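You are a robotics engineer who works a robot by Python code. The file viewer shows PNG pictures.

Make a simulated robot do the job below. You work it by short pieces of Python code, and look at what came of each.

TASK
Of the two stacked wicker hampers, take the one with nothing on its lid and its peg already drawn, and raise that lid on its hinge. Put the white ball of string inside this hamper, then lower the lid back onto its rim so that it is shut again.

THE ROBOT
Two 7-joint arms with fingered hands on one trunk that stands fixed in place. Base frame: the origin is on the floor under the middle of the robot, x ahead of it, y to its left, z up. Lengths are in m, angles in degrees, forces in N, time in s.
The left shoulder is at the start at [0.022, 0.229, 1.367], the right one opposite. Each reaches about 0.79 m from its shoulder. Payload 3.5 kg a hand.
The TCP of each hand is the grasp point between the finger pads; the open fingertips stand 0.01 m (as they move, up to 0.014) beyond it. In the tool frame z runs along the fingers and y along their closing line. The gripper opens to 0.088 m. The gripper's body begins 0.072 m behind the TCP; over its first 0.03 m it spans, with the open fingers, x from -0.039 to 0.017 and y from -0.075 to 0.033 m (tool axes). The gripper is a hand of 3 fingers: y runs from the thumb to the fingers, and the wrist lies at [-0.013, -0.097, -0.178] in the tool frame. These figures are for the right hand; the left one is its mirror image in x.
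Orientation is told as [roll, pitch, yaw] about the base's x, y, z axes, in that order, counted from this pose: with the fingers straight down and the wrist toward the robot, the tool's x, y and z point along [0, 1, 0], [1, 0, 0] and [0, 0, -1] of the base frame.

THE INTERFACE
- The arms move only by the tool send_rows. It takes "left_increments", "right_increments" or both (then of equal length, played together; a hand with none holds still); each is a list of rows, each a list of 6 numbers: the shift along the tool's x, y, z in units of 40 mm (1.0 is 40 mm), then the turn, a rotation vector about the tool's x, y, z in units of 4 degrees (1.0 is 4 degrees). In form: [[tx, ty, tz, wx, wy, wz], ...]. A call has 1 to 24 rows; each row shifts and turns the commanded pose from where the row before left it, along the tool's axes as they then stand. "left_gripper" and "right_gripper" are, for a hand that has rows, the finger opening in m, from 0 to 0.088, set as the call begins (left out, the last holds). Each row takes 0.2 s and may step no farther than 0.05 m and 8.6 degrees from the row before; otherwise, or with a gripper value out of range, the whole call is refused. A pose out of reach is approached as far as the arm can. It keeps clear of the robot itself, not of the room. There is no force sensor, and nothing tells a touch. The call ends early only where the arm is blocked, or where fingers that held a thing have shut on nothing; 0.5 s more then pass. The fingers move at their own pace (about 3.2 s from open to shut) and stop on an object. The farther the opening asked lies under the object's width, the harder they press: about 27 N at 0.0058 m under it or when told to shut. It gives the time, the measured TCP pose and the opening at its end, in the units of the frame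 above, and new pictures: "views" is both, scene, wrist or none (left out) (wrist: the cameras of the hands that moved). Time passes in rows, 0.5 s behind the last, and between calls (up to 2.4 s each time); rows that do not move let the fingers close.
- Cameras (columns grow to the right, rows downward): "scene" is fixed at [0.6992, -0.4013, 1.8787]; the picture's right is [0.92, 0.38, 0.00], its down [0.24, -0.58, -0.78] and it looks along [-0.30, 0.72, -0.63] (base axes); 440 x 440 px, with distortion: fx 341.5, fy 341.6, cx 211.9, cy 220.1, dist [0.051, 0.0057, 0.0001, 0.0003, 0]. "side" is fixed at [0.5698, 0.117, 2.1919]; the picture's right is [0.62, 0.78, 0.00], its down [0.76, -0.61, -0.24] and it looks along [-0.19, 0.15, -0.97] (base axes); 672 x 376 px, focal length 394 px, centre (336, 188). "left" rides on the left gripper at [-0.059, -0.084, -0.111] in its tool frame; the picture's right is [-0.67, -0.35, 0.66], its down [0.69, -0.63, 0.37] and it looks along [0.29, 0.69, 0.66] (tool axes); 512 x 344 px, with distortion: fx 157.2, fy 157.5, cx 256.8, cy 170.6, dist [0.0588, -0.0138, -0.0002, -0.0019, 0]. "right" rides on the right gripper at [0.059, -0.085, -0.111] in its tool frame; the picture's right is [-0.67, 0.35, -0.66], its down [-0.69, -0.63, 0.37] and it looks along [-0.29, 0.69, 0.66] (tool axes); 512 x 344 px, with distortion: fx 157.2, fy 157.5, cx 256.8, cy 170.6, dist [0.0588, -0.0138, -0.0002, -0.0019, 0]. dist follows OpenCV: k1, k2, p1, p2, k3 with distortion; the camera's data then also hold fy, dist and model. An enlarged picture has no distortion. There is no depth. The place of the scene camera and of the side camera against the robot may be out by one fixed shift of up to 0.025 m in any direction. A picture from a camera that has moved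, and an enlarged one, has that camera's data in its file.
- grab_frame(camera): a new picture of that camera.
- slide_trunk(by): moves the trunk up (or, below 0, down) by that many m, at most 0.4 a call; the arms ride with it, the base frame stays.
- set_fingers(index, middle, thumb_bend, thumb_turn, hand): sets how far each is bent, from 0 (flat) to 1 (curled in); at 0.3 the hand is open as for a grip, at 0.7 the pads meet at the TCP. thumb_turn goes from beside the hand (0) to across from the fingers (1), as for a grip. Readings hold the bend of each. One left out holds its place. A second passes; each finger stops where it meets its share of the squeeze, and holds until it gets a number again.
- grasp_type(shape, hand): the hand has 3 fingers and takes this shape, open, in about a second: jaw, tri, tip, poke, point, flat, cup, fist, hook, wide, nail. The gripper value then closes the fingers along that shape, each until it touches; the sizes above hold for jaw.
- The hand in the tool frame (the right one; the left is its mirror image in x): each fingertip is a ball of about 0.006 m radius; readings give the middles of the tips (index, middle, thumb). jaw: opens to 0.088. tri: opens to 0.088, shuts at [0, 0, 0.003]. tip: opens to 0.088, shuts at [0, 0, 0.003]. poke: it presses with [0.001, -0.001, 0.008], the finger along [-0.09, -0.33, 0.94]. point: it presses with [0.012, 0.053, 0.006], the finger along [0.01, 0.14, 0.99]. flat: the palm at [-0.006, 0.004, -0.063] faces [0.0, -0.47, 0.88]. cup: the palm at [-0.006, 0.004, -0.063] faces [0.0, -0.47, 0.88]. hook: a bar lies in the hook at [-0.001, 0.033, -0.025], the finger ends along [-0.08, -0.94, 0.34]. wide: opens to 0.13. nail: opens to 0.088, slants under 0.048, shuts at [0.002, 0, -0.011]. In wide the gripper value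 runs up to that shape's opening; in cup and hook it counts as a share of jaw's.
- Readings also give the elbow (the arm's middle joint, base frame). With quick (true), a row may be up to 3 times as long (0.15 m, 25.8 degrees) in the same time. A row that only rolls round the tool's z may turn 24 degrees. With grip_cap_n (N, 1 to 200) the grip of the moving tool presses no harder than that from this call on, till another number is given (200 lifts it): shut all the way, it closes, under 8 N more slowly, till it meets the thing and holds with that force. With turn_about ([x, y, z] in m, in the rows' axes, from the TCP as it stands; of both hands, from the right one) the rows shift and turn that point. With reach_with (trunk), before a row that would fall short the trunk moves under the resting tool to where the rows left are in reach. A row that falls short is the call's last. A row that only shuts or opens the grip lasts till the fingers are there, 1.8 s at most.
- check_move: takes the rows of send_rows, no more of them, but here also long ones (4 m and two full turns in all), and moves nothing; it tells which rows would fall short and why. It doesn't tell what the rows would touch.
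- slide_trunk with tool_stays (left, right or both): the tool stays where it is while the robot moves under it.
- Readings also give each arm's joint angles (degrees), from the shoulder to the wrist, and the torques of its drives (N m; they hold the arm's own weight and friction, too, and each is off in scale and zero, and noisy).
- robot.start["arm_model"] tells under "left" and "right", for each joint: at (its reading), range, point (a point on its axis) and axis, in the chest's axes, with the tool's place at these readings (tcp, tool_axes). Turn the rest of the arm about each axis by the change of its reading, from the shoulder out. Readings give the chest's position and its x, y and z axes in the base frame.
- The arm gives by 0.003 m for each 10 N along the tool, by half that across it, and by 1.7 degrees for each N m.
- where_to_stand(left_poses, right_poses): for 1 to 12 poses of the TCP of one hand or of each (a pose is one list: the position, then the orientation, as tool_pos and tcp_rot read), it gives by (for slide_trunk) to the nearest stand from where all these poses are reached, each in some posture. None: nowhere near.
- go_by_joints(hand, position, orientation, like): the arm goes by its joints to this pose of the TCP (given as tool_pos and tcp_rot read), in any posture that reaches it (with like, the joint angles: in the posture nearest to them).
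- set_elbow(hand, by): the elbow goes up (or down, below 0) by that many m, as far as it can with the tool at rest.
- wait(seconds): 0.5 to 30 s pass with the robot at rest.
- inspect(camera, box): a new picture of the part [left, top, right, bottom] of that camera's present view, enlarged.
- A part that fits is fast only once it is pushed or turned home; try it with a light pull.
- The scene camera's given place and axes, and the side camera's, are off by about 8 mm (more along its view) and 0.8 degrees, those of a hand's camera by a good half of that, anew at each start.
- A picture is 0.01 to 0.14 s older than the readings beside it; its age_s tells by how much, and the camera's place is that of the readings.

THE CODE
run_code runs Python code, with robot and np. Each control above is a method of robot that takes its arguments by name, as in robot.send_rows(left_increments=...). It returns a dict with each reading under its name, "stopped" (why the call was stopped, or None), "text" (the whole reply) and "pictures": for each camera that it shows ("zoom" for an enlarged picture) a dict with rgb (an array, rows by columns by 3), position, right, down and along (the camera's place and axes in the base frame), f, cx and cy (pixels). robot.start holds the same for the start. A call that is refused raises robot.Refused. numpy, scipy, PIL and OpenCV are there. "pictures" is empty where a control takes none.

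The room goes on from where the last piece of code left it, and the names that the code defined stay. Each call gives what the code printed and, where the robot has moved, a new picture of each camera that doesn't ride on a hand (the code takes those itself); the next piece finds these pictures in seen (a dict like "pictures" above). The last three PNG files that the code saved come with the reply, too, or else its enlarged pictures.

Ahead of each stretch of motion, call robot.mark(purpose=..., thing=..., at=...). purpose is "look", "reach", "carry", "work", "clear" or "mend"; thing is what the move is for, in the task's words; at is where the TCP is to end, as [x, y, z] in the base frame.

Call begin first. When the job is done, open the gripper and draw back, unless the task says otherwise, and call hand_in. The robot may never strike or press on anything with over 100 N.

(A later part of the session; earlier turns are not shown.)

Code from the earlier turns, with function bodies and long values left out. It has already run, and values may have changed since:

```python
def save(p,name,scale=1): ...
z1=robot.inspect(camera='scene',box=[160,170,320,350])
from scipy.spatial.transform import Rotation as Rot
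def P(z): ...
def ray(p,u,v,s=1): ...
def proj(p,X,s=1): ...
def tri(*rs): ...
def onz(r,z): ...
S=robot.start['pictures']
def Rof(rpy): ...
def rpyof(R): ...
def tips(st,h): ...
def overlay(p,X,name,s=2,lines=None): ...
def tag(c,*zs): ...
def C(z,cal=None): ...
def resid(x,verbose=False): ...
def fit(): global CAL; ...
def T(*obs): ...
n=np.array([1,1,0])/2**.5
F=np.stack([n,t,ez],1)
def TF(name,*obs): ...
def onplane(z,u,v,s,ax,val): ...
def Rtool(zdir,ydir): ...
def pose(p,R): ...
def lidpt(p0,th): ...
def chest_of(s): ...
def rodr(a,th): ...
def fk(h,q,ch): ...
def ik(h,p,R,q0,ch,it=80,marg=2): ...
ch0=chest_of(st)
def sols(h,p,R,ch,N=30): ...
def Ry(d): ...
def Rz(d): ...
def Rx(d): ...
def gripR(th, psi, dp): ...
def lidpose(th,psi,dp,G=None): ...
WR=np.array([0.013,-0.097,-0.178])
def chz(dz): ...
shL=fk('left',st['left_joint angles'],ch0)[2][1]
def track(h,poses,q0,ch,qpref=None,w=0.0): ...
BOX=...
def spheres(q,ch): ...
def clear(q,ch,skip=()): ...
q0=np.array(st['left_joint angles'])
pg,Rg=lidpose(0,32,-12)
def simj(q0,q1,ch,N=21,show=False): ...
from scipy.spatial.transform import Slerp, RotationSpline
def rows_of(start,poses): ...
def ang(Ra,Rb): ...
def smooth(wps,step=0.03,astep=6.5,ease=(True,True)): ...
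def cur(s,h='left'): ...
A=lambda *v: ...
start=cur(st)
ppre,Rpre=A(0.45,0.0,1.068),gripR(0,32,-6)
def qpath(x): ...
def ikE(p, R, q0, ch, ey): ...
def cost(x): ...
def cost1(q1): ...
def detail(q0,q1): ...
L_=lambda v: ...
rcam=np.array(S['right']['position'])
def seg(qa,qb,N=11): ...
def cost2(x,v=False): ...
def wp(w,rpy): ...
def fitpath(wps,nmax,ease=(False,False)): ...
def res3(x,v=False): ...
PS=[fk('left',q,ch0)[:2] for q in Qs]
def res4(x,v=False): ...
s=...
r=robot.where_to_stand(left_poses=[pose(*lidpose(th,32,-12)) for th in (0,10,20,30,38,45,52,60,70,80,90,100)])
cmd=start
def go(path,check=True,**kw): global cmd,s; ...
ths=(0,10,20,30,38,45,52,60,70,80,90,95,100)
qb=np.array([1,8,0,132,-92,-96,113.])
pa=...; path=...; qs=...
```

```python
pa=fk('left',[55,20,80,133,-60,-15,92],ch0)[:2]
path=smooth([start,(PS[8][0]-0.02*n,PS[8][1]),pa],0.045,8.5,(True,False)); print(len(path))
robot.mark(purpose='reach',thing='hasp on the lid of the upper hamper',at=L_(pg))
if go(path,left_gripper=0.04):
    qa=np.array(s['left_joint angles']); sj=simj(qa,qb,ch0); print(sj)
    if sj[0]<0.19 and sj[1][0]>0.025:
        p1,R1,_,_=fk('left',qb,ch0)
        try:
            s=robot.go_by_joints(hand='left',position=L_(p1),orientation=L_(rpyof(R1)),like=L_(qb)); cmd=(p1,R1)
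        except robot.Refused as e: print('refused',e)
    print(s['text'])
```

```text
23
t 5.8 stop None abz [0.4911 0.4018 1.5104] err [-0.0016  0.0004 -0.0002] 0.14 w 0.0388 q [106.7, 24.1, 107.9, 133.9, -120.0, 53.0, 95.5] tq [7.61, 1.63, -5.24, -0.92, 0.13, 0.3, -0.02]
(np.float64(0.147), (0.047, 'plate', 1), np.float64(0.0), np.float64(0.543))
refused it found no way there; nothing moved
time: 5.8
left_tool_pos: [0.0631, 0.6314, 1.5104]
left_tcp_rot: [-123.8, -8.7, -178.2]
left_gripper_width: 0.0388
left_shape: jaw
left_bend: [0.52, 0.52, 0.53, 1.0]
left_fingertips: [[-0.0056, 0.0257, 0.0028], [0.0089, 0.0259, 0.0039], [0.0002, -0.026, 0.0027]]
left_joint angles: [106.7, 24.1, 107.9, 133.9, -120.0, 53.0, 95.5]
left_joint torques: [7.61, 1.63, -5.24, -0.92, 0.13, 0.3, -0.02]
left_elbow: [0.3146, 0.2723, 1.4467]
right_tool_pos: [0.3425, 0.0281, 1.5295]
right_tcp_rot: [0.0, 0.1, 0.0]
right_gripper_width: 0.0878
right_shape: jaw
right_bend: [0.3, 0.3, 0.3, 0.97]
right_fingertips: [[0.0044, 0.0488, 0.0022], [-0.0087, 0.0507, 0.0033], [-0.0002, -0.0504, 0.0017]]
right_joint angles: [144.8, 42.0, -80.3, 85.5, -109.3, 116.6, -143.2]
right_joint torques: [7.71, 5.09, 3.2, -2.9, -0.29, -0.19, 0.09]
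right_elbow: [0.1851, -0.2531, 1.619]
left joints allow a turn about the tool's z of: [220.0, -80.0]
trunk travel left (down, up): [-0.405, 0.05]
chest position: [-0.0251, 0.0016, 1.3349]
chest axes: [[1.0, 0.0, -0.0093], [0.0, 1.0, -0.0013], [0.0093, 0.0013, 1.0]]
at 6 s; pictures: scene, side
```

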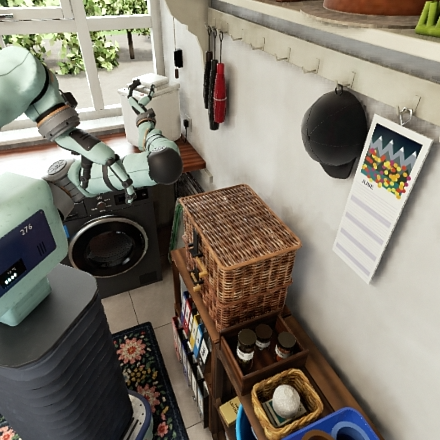

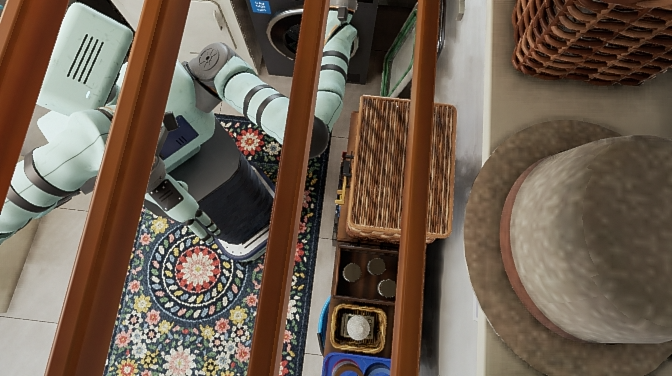

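```python
qa=np.array(s['left_joint angles']); ch=chest_of(s)
def lin(qa,qb,N): return [fk('left',qa+(qb-qa)*u,ch0)[:2] for u in np.linspace(0,1,N+1)[1:]]
for qb_ in ([1,8,0,132,-92,-96,113],[-4,8,-2,120,-95,-104,135],[5,8,10,125,-100,-90,130],[20,10,20,128,-100,-90,110]):
    path=lin(qa,np.array(qb_,float),14); path+=smooth([path[-1],(ppre,Rpre)],0.05,9,(False,False))
    qs,es=track('left',path,qa,ch0)
    print(len(path),qs[13].round(0),qs[-1].round(0),robot.check_move(left_increments=rows_of(cmd,path[:24]))['text'].split('\n')[0][:200])
for mid in ((0.46,0.22,1.28),(0.44,0.2,1.2),(0.45,0.3,1.15),(0.5,0.15,1.4)):
    Rm=Slerp([0,1],Rot.from_matrix([cmd[1],Rpre]))(0.5).as_matrix()
    path=smooth([cmd,(A(*mid),Rm),(ppre,Rpre)],0.04,8,(False,False)); qs,es=track('left',path,qa,ch0)
    print(mid,len(path),qs[-1].round(0),robot.check_move(left_increments=rows_of(cmd,path[:24]))['text'].split('\n')[0][:200])
```

```text
20 [103. -21. 145. 124. -74.  85.  -1.] [  60.  -21.  145.   61. -133.  162.  -88.] every row is in reach
19 [ 90. -21. 145. 111. -75. 101.  -3.] [  60.  -21.  145.   61. -133.  162.  -88.] every row is in reach
21 [104. -21. 145. 125. -76.  88.   8.] [  60.  -21.  145.   61. -133.  162.  -88.] every row is in reach
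22 [109. -21. 130. 129. -63.  75. -14.] [  60.  -21.  145.   61. -133.  162.  -88.] every row is in reach
(0.46, 0.22, 1.28) 16 [  60.  -21.  145.   61. -133.  162.  -88.] left hand would fall short: row 8, 9, 10, 11, 12, 13, 14, 15, 16 (row 8: the arm would meet the robot's body; short by 0.038 m and 5.0 degrees; another posture of the arm reaches the last pose; with r
(0.44, 0.2, 1.2) 16 [  60.  -21.  145.   61. -133.  162.  -88.] left hand would fall short: row 8, 9, 10, 11, 12, 13, 14, 15, 16 (row 8: the arm would meet the robot's body; short by 0.025 m and 3.0 degrees; another posture of the arm reaches the last pose; with r
(0.45, 0.3, 1.15) 18 [  60.  -21.  145.   61. -133.  162.  -88.] left hand would fall short: row 11, 12, 13, 14, 15, 16, 17, 18 (row 11: the arm would meet the robot's body; short by 0.016 m and 3.0 degrees; another posture of the arm reaches the last pose; with re
(0.5, 0.15, 1.4) 17 [  60.  -21.  145.   61. -133.  162.  -88.] every row is in reach
at 6 s; pictures: scene, side
```

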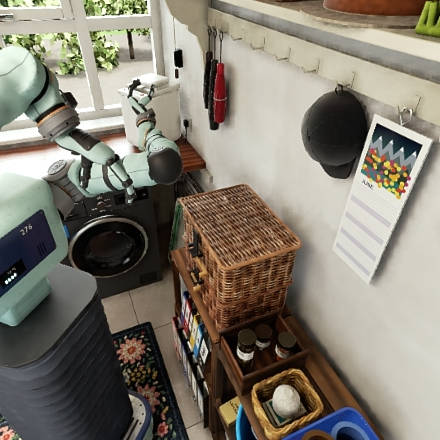

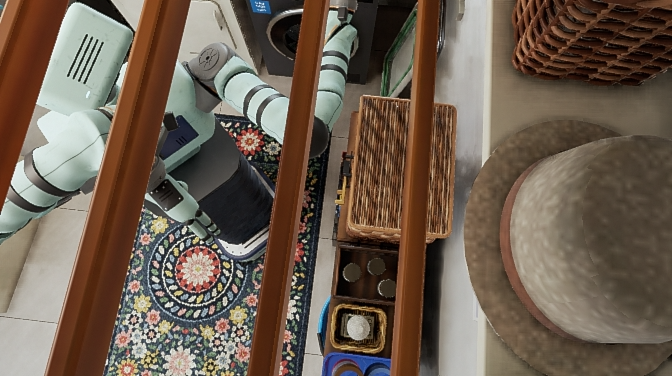

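```python
HS=(((0.013,-0.097,-0.178),0.05),((0.013,-0.064,-0.134),0.04),((0,-0.01,-0.085),0.035),((0,0.027,0),0.013),((0,-0.027,0),0.01),((0,0.035,-0.035),0.02),((0,-0.037,-0.04),0.015),((-0.062,-0.09,-0.118),0.03))
def hclear(p,R,skip=()):
    best=(9,)
    for i,(v,r) in enumerate(HS):
        c=(p+R@np.array(v))@F
        for k,(l_,h_) in BOX.items():
            if k in skip: continue
            best=min(best,(round(float(np.linalg.norm(np.maximum(0,np.maximum(np.array(l_)-c,c-np.array(h_))))-r),3),k,i))
    return best
G0=np.array([0.502,0.033,1.058]); PSI=31
dpf=lambda th: np.interp(th,[0,45,100],[-8,-12,-19])
LP=lambda th: lidpose(th,PSI,dpf(th))
pg,Rg=LP(0); ppre,Rpre=pg-0.04*(F@Rz(PSI)@[1,0,0])+[0,0,0.002],Rg
Rm=Slerp([0,1],Rot.from_matrix([cmd[1],Rpre]))(0.5).as_matrix()
for wps in ([cmd,(A(0.5,0.15,1.4),Rm),(A(0.465,0.02,1.22),gripR(3,34,-8)),(ppre,Rpre)],[cmd,(A(0.5,0.17,1.45),Rm),(A(0.465,0.03,1.24),gripR(3,36,-8)),(ppre,Rpre)],[cmd,(A(0.5,0.15,1.4),Rm),(ppre,Rpre)]):
    path=smooth(wps,0.04,7); print(len(path),min(hclear(*w) for w in path),min(np.linalg.norm(p+R@WR-shL) for p,R in path))
    print(robot.check_move(left_increments=rows_of(cmd,path))['text'].split('\n')[0])
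    p2,k=fitpath(wps,13)
    print(len(p2),robot.check_move(left_increments=rows_of(cmd,p2+[LP(th) for th in range(0,101,10)]))['text'].split('\n')[0])
```

```text
20 (0.003, 'hasps', 4) 0.26743296226624763
every row is in reach
13 every row is in reach
20 (0.003, 'hasps', 4) 0.2572782419473137
every row is in reach
13 every row is in reach
19 (-0.003, 'hasps', 4) 0.26415977704032506
every row is in reach
13 every row is in reach
at 6 s; pictures: scene, side
```

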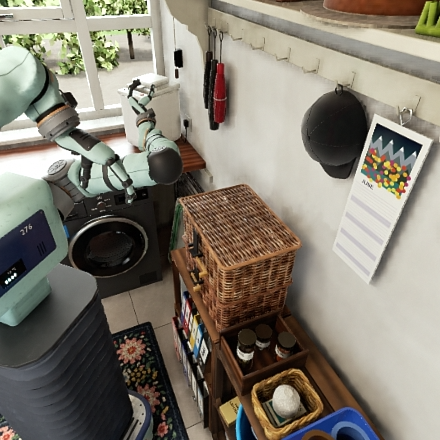

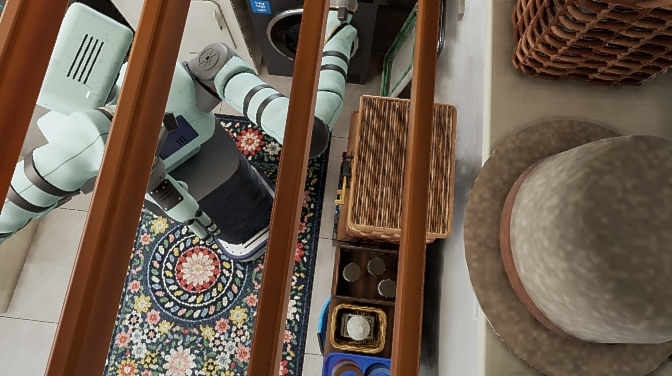

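```python
ppre=pg-0.043*(F@Rz(PSI)@[1,0,0])+[0,0,0.002]
path=smooth([cmd,(A(0.5,0.15,1.4),Rm),(A(0.464,0.02,1.22),gripR(3,34,-8)),(ppre,Rpre)],0.04,7)
robot.mark(purpose='reach',thing='hasp on the lid of the upper hamper',at=L_(pg))
go(path); print(s['text'])
def insp(c,box):
    z=robot.inspect(camera=c,box=[int(v) for v in box]); tag(c,z); return z
def grab(c):
    p=robot.grab_frame(camera=c)['pictures'][c]; p['cam']=c; return p
g1=grab('left'); e1=insp('scene',[160,230,230,300]); e2=insp('side',[305,150,375,205])
LIP=[A(0.4977,0.0512,1.061),A(0.4977,0.0117,1.061),A(0.5145,0.0117,1.061),A(0.5145,0.0512,1.061),A(0.4977,0.0512,1.061)]
overlay(C(g1),tips(s,'left'),'g1.png',2,[LIP]);overlay(C(e1),tips(s,'left'),'e1.png',2,[LIP]);overlay(C(e2),tips(s,'left'),'e2.png',1.5,[LIP])
```

```text
t 11.5 stop None abz [0.4622 0.0108 1.0597] err [-0.0029 -0.     -0.0003] 0.32 w 0.0388 q [-4.9, 6.6, -20.8, 83.7, -82.7, -129.2, 142.7] tq [3.67, 0.74, 0.71, 4.78, -0.35, -0.29, 0.09]
time: 11.5
left_tool_pos: [0.3192, 0.3345, 1.0597]
left_tcp_rot: [179.8, -82.1, -103.5]
left_gripper_width: 0.0388
left_shape: jaw
left_bend: [0.52, 0.52, 0.53, 1.0]
left_fingertips: [[-0.0056, 0.0257, 0.0028], [0.0089, 0.0259, 0.0039], [0.0002, -0.026, 0.0027]]
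left_joint angles: [-4.9, 6.6, -20.8, 83.7, -82.7, -129.2, 142.7]
left_joint torques: [3.67, 0.74, 0.71, 4.78, -0.35, -0.29, 0.09]
left_elbow: [0.012, 0.265, 1.0303]
right_tool_pos: [0.3428, 0.0261, 1.5299]
right_tcp_rot: [0.0, 0.1, 0.0]
right_gripper_width: 0.0878
right_shape: jaw
right_bend: [0.3, 0.3, 0.3, 0.97]
right_fingertips: [[0.0044, 0.0488, 0.0022], [-0.0087, 0.0507, 0.0033], [-0.0002, -0.0504, 0.0017]]
right_joint angles: [144.7, 42.0, -80.4, 85.3, -109.3, 116.6, -143.4]
right_joint torques: [7.38, 4.27, 2.95, -2.92, -0.31, -0.19, 0.08]
right_elbow: [0.1851, -0.2531, 1.619]
left joints allow a turn about the tool's z of: [230.0, -20.0]
trunk travel left (down, up): [-0.405, 0.05]
chest position: [-0.0272, 0.0001, 1.3358]
chest axes: [[1.0, 0.0, -0.0087], [0.0, 1.0, -0.0004], [0.0087, 0.0004, 1.0]]
at 11 s; pictures: scene, side, g1.png, e1.png, e2.png
```

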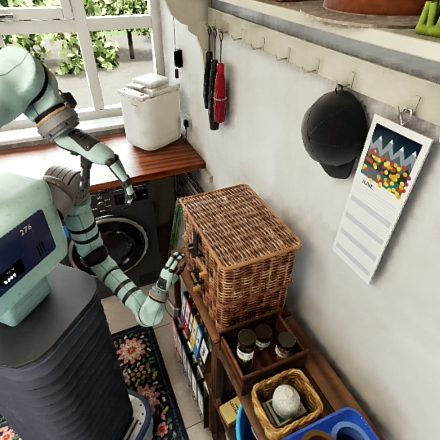

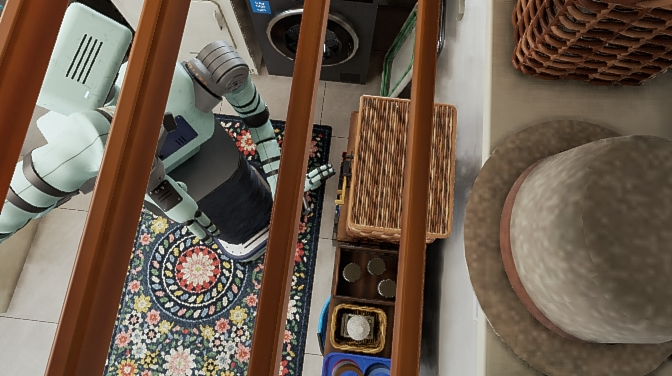

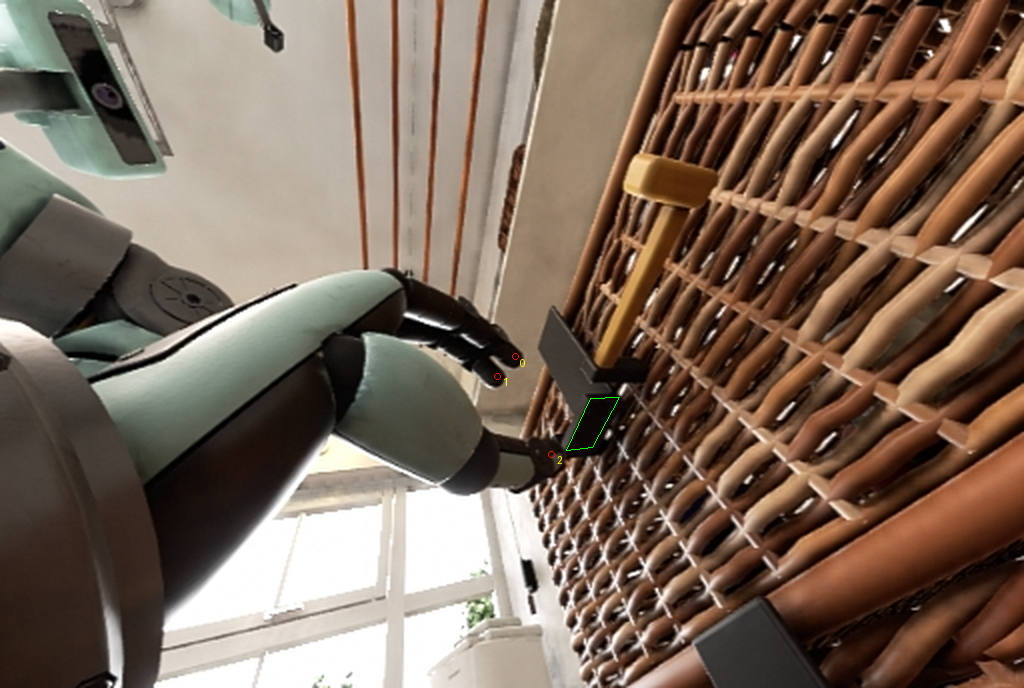

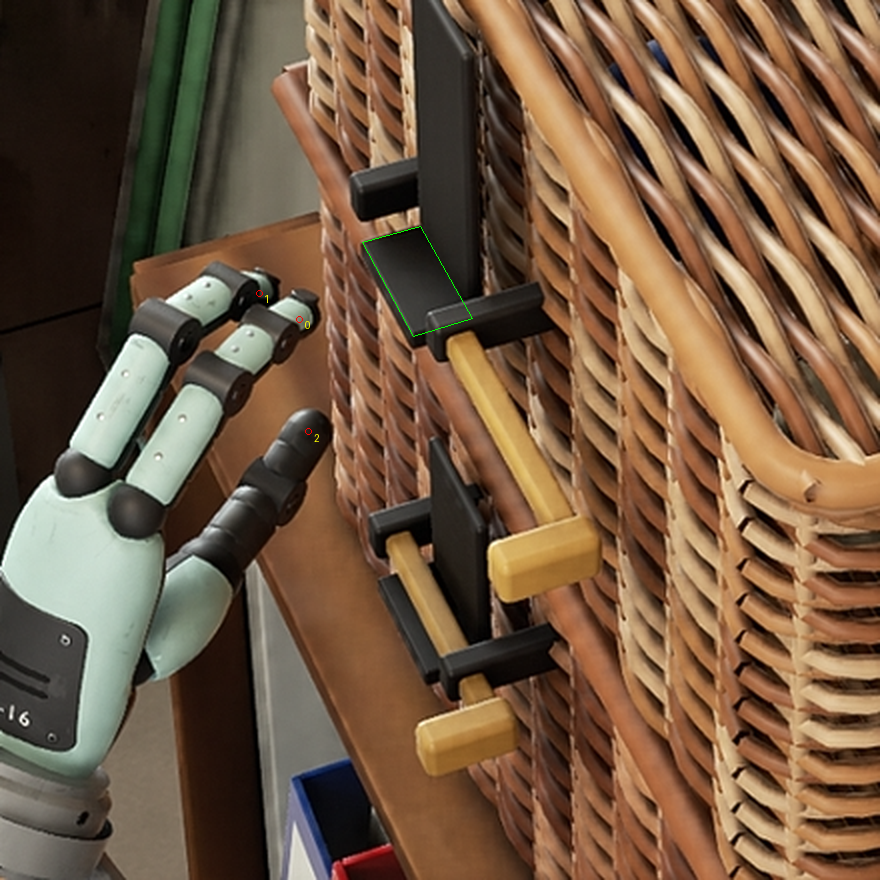

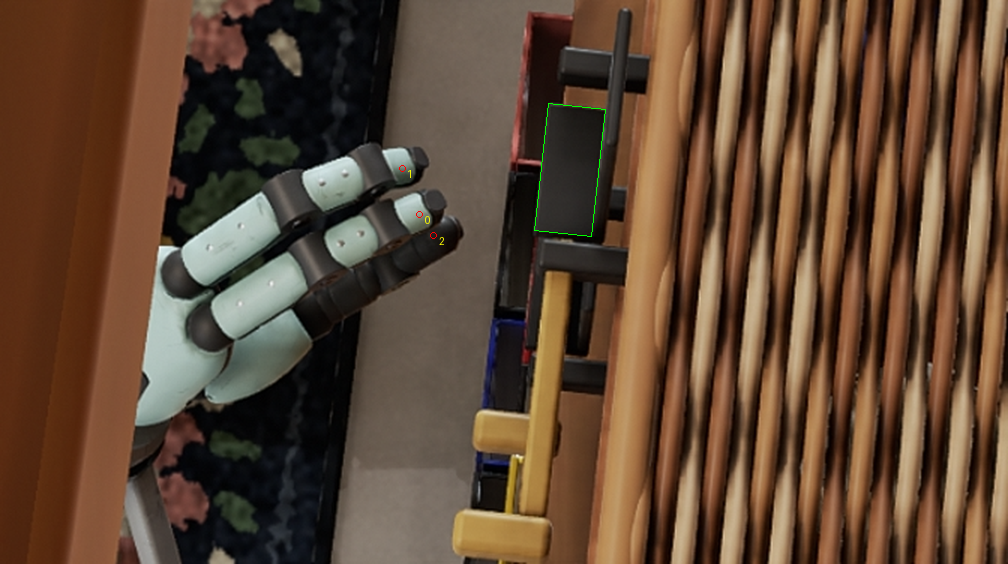

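```python
f1=insp('left',[235,145,335,245])
def gam(p,g=0.6):
    p=dict(P(p)); p['rgb']=(255*(np.asarray(p['rgb'])/255.)**g).astype(np.uint8); return p
overlay(gam(C(f1)),tips(s,'left'),'f1.png',2,[LIP,[p-[0,0,0.006] for p in LIP]])
f2=insp('right',[0,30,150,190]); 
RIM=[A(0.533,0.219,1.15),A(0.533,-0.159,1.15),A(0.80,-0.159,1.15),A(0.80,0.219,1.15),A(0.533,0.219,1.15)]
overlay(C(f2),None,'f2.png',2,[RIM[1:3]])
overlay(C(z1),None,'f3.png',2,[RIM])
```

```text
at 11 s; pictures: f1.png, f2.png, f3.png
```

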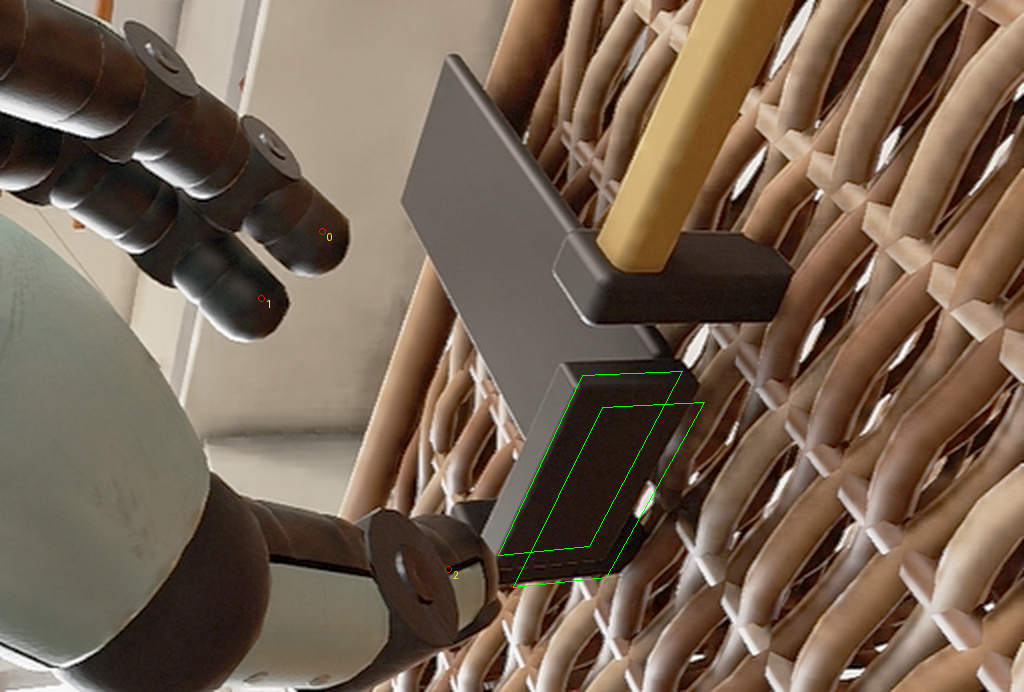

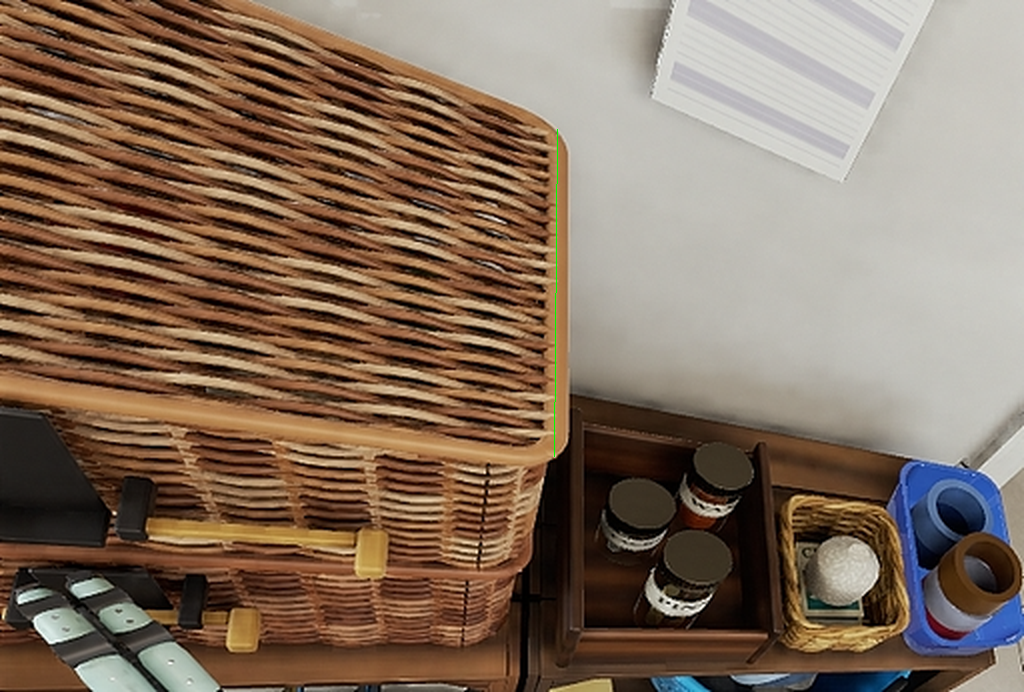

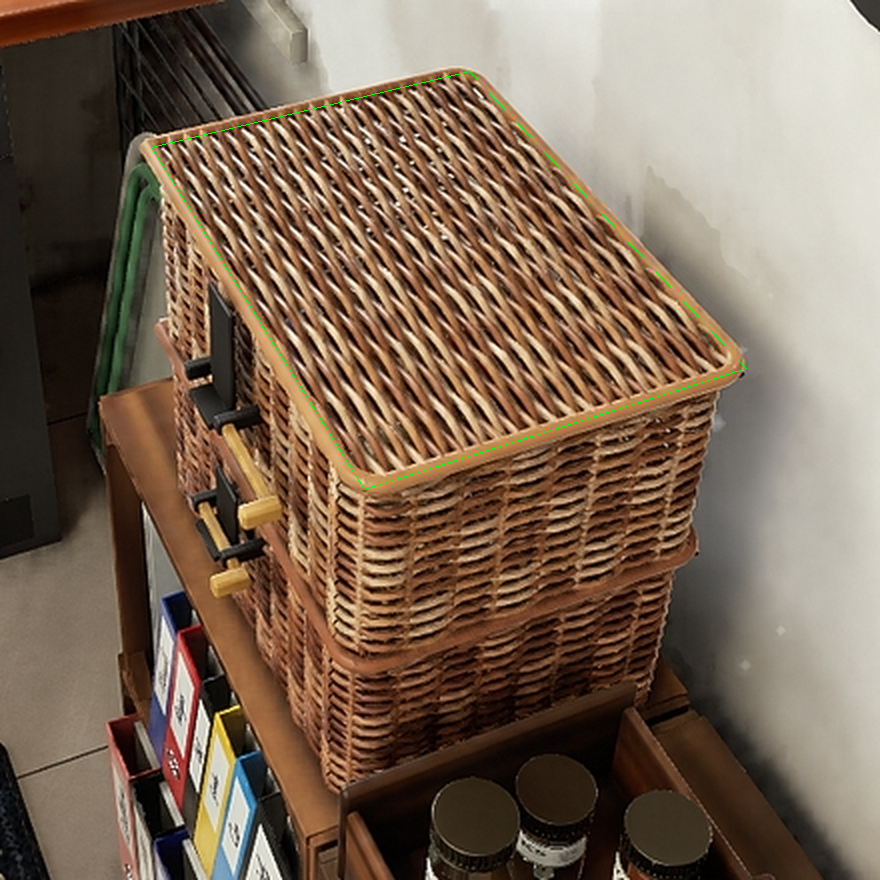

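```python
H=np.array([0.803,0.032,1.144]); G0=np.array([0.502,0.033,1.060]); pg,Rg=LP(0)
robot.mark(purpose='reach',thing='hasp on the lid of the upper hamper',at=L_(pg))
go(smooth([cmd,(pg,Rg)],0.012,4),left_gripper=0.018,grip_cap_n=14)
def look():
    global f1,e1,e2
    f1=insp('left',[235,155,315,245])
    uv=proj(C(S['scene']),cur(s)[0])[0]; e1=insp('scene',[uv[0]-35,uv[1]-35,uv[0]+35,uv[1]+35])
    uv=proj(C(S['side']),cur(s)[0])[0]; e2=insp('side',[uv[0]-35,uv[1]-28,uv[0]+35,uv[1]+28])
    tp=tips(s,'left'); overlay(gam(C(f1)),tp,'f1.png',2);overlay(gam(C(e1),0.8),tp,'e1.png',2);overlay(gam(C(e2),0.8),tp,'e2.png',1.5)
look()
```

```text
t 12.9 stop None abz [0.5014 0.035  1.0595] err [-0.0006  0.002  -0.0005] 0.21 w 0.0169 q [-4.1, 10.6, -17.3, 83.2, -80.9, -125.3, 143.4] tq [3.44, 1.9, 1.21, 5.28, -0.33, -0.33, 0.07]
at 13 s; pictures: scene, side, f1.png, e1.png, e2.png
```

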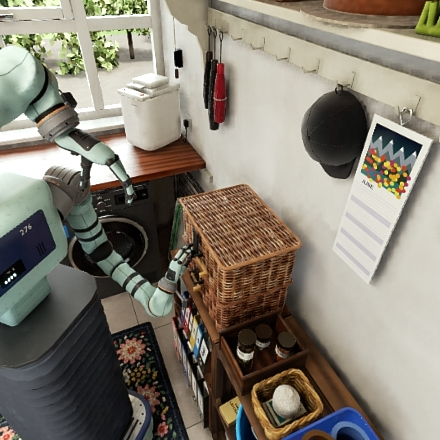

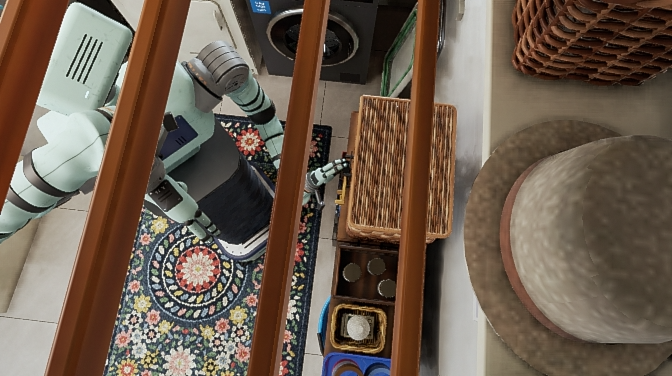

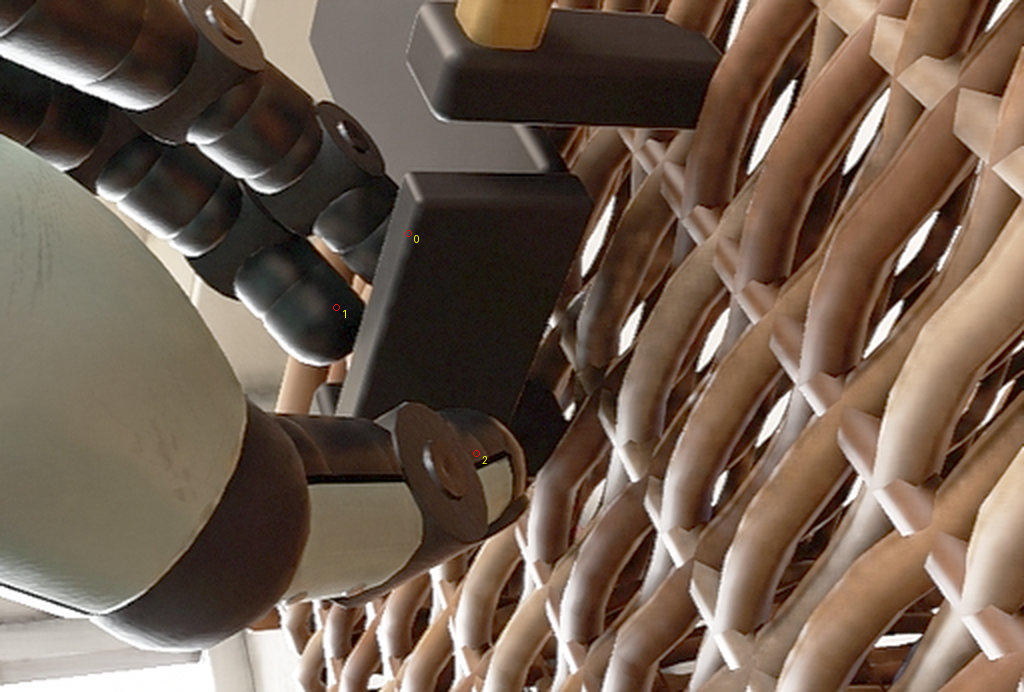

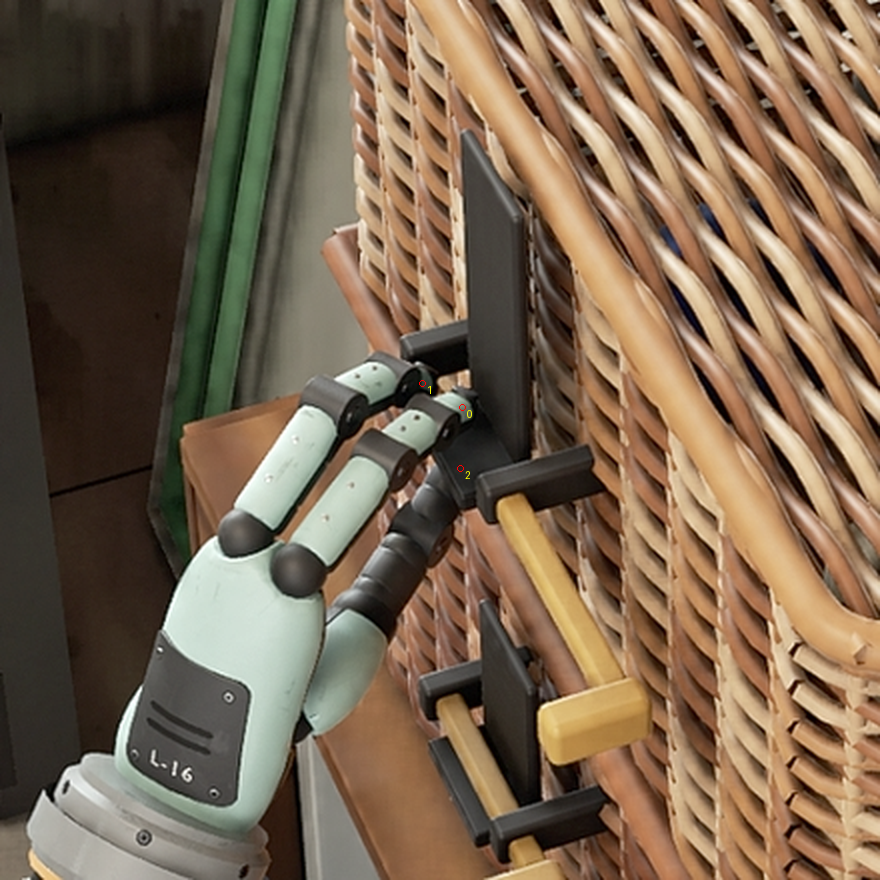

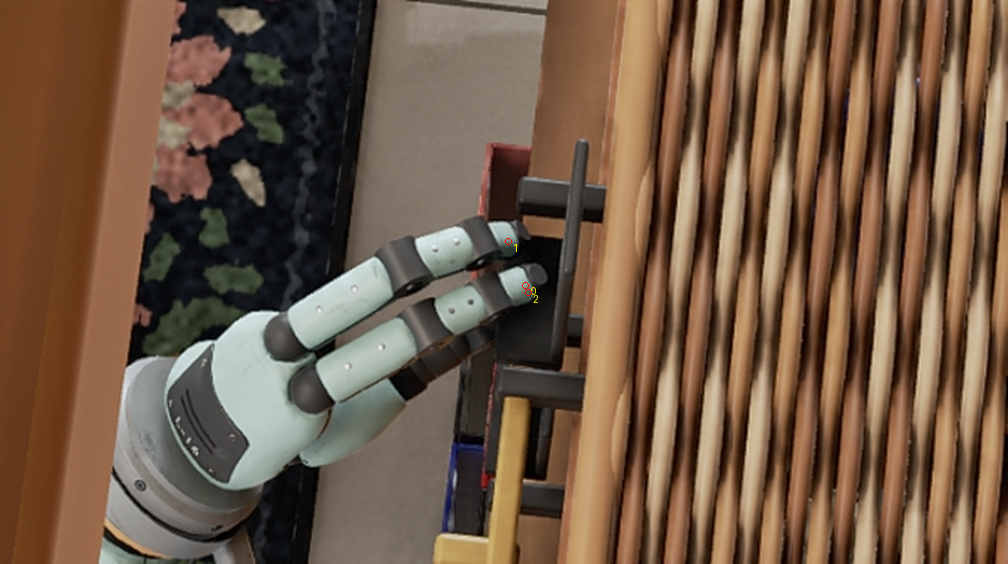

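```python
G0=np.array([0.5047,0.031,1.060]); pg,Rg=LP(0)
robot.mark(purpose='reach',thing='hasp on the lid of the upper hamper',at=L_(pg))
go([(pg,Rg)]*4,left_gripper=0.0,grip_cap_n=14); print(s['left_fingertips'],s['left_bend']); look()
```

```text
t 14.2 stop None abz [0.5017 0.0322 1.0598] err [-0.003   0.0012 -0.0002] 0.15 w 0.0021 q [-3.5, 10.5, -17.2, 82.6, -80.9, -125.2, 143.4] tq [3.28, 1.63, 1.2, 4.9, -0.05, 0.01, 0.15]
[[-0.0047, 0.0061, 0.0031], [0.0096, 0.0069, 0.0023], [0.0004, -0.007, 0.0025]] [0.7, 0.69, 0.69, 1.0]
at 14 s; pictures: scene, side, f1.png, e1.png, e2.png
```

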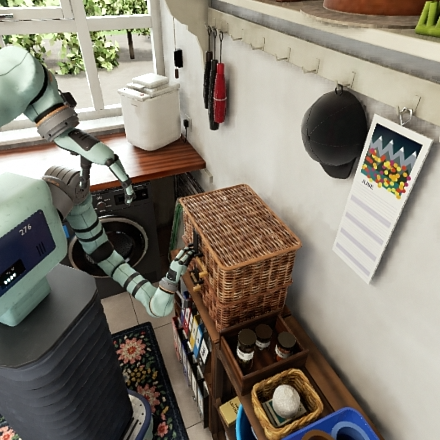

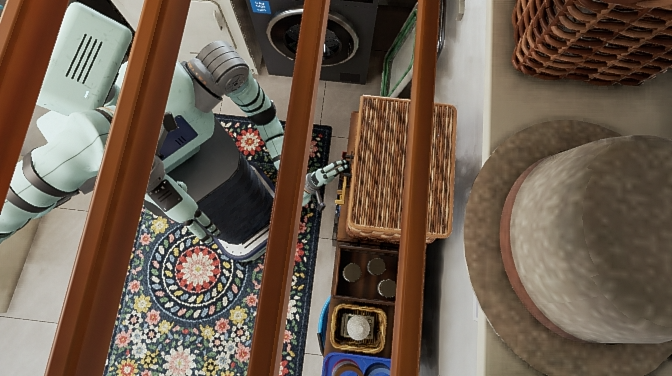

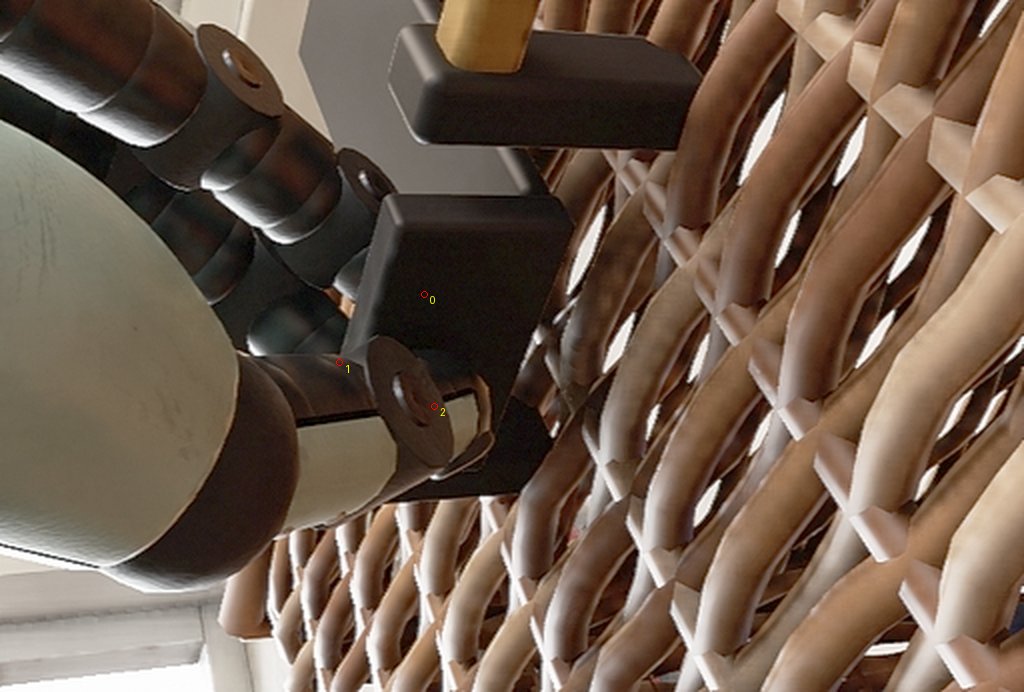

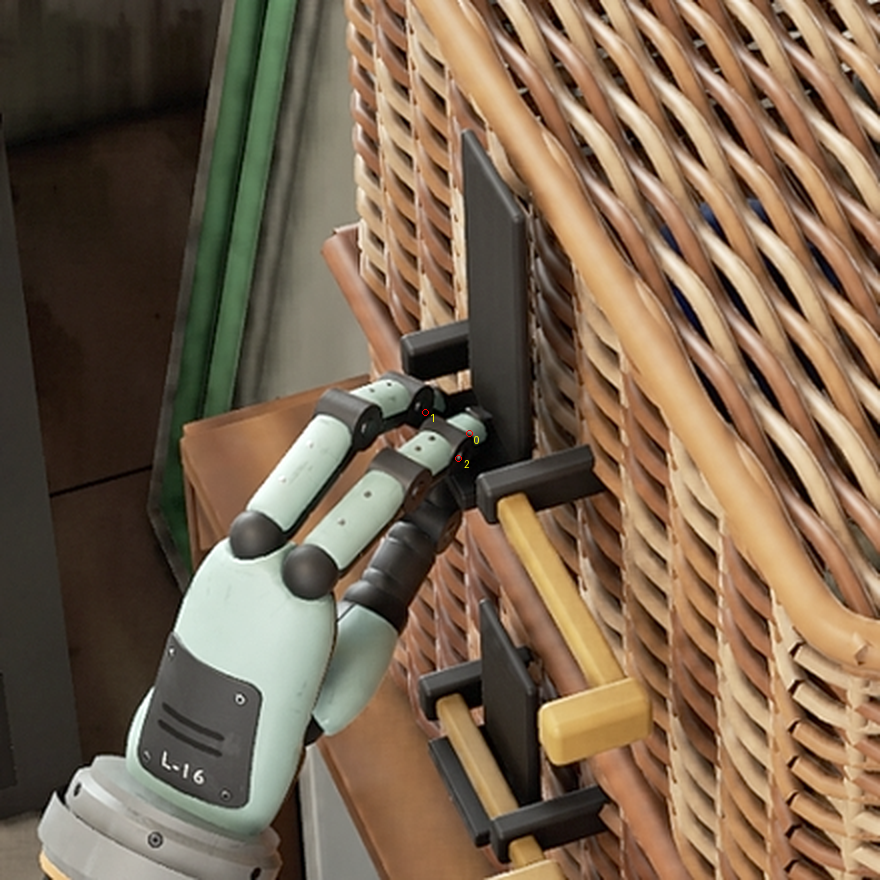

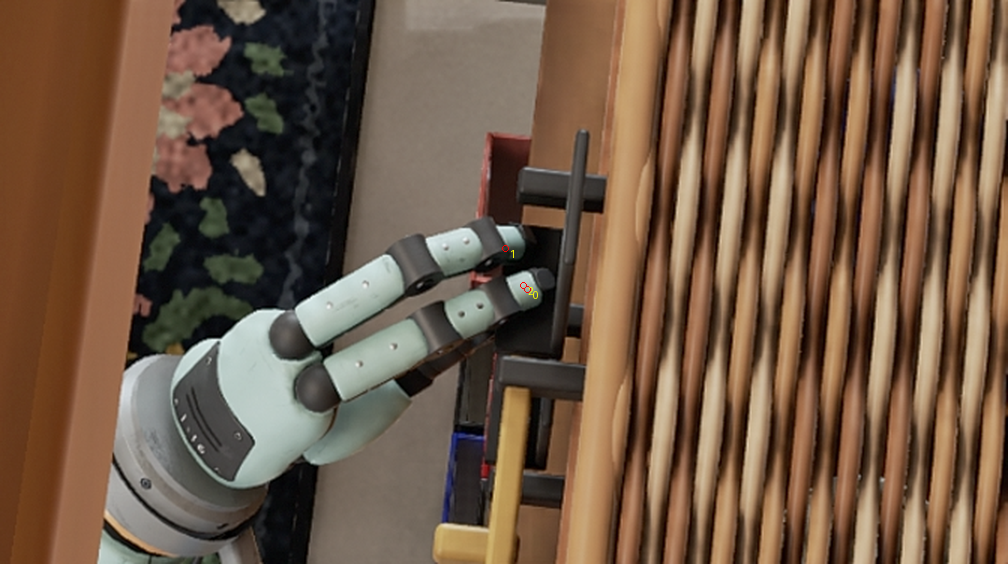

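```python
def arc(t0,t1,step=3.0):
    N=1
    while True:
        w=np.minimum(np.minimum(1,0.3+0.25*np.arange(N)),(0.3+0.3*np.arange(N))[::-1])
        if w.sum()*step>=abs(t1-t0): break
        N+=1
    return [LP(t0+(t1-t0)*u) for u in np.cumsum(w)/w.sum()]
f1_0=f1
robot.mark(purpose='work',thing='lid of the upper hamper',at=L_(LP(32)[0]))
go(arc(0,32)); print(s['left_fingertips'],s['left_bend'])
def lidlines(th): return [[F@lidpt(p@F,th) for p in L] for L in (RIM,LIP)]
def look2(th,box=[150,130,330,330]):
    global f1,e1,e2
    f1=insp('left',[235,155,315,245]); e1=insp('scene',box); e2=insp('side',[310,70,480,250])
    tp=tips(s,'left'); overlay(gam(C(f1)),tp,'f1.png',2);overlay(C(e1),tp,'e1.png',2,lidlines(th));overlay(C(e2),tp,'e2.png',1.5,lidlines(th))
look2(32)
```

```text
t 17.4 stop None abz [0.5023 0.0311 1.2298] err [-0.0032  0.0001 -0.001 ] 0.25 w 0.0025 q [1.8, 20.4, -21.1, 135.1, -53.9, -109.1, 69.8] tq [4.16, 2.49, 2.04, 4.35, -0.26, 0.16, 0.1]
[[-0.0047, 0.0061, 0.0031], [0.0092, 0.0076, 0.0029], [0.0004, -0.007, 0.0025]] [0.7, 0.7, 0.68, 1.0]
at 17 s; pictures: scene, side, f1.png, e1.png, e2.png
```

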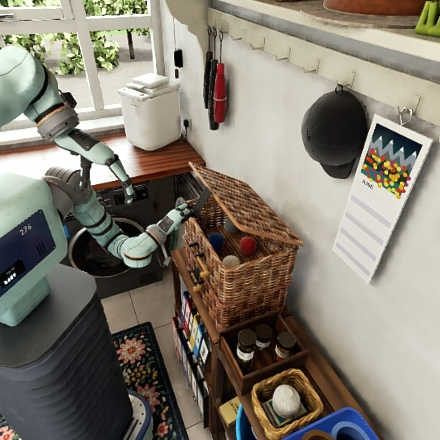

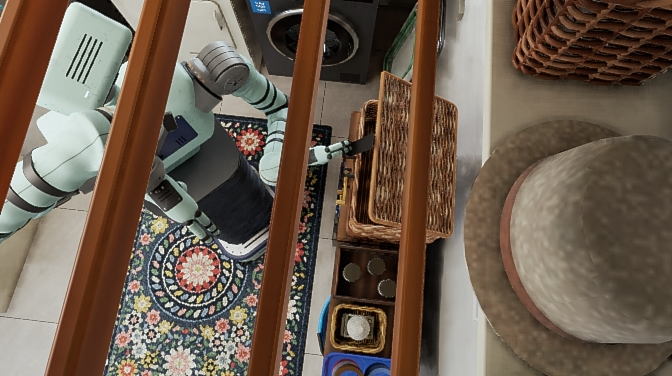

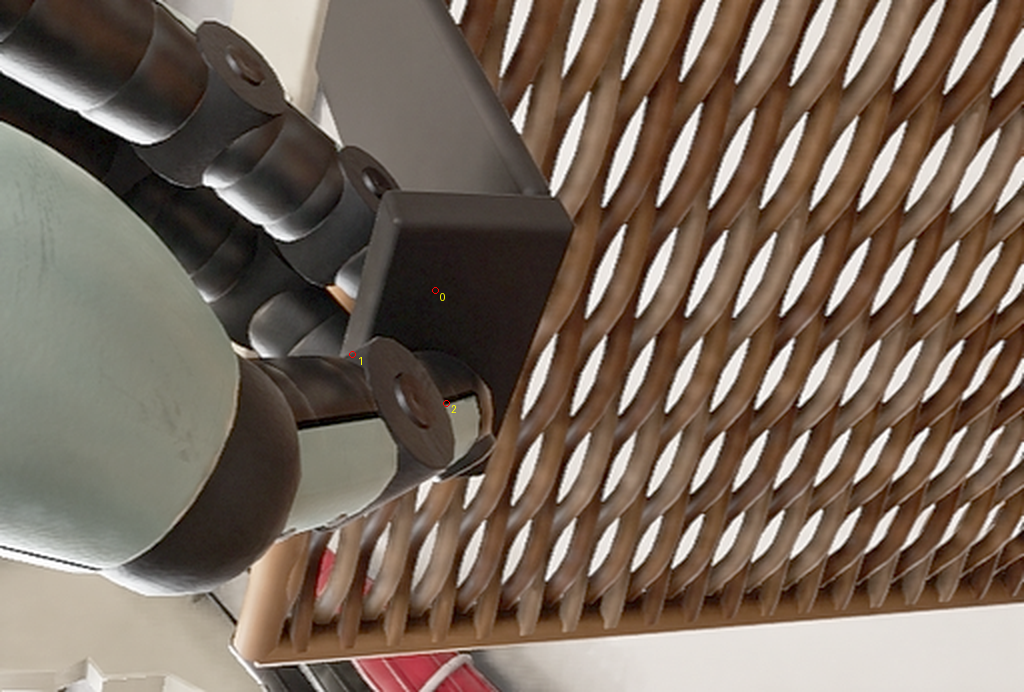

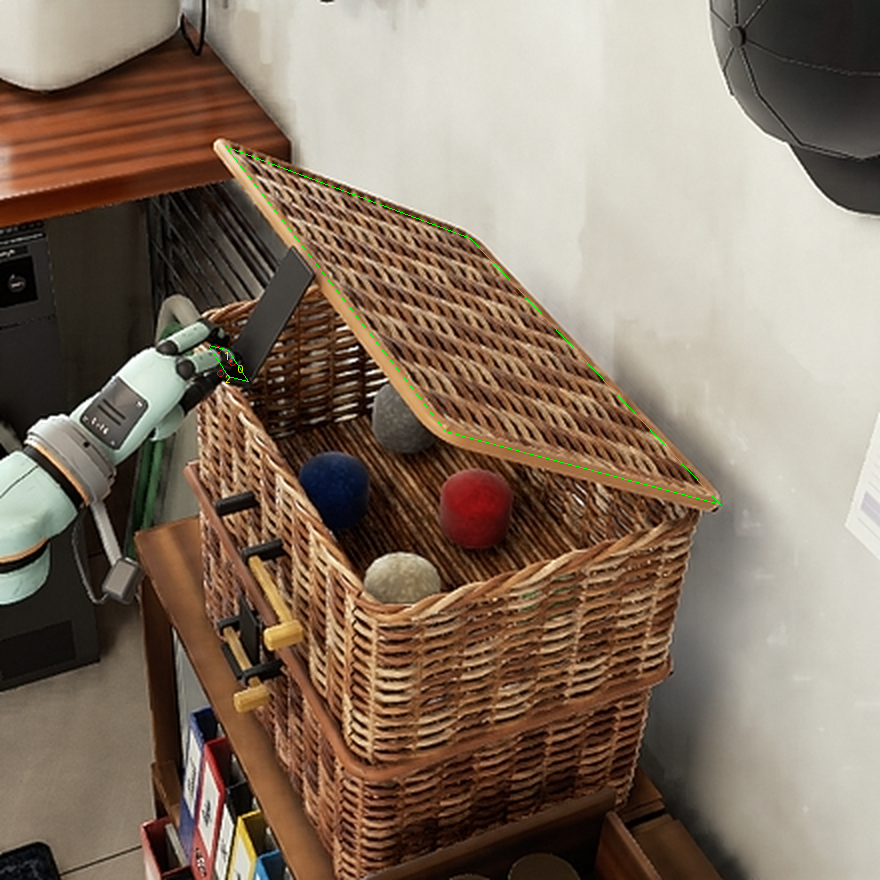

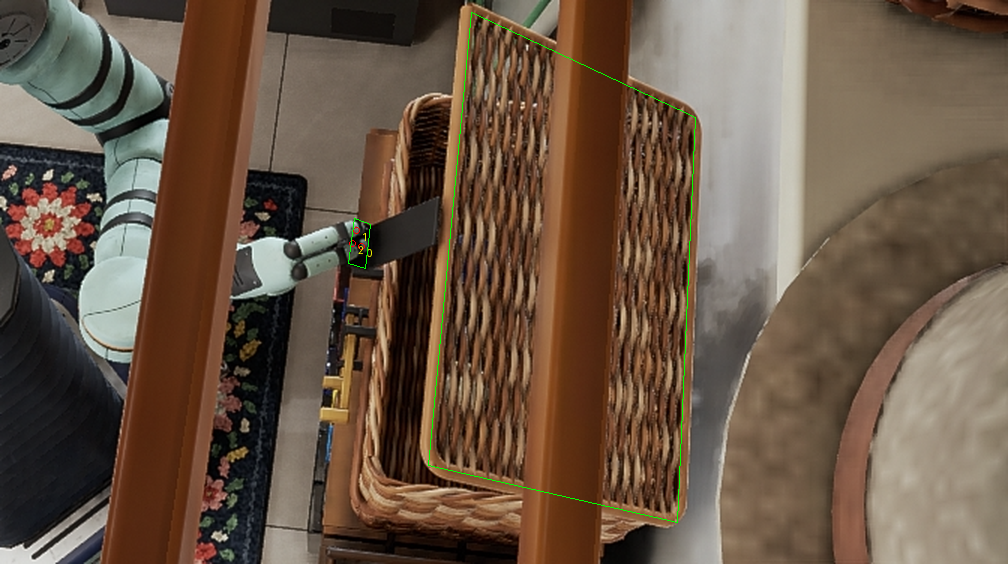

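```python
robot.mark(purpose='work',thing='lid of the upper hamper',at=L_(LP(76)[0]))
go(arc(32,76,3.3)); print(s['left_fingertips'],s['left_bend'])
look2(76,[150,70,390,310]); g2=grab('left'); save(g2,'g2.png',2)
overlay(gam(C(f1)),None,'f1.png',2);overlay(C(e1),None,'e1.png',2,lidlines(76))
```

```text
t 21.0 stop None abz [0.6479 0.0297 1.4144] err [-0.0015 -0.0013  0.0013] 0.36 w 0.0027 q [60.2, 17.6, 23.4, 112.3, -6.3, -127.0, 16.8] tq [10.03, 4.93, -0.17, 1.7, 0.04, 0.28, 0.15]
[[-0.0043, 0.0056, 0.0029], [0.01, 0.0058, 0.0028], [0.0004, -0.007, 0.0025]] [0.7, 0.7, 0.68, 1.0]
at 21 s; pictures: scene, side, g2.png, f1.png, e1.png
```

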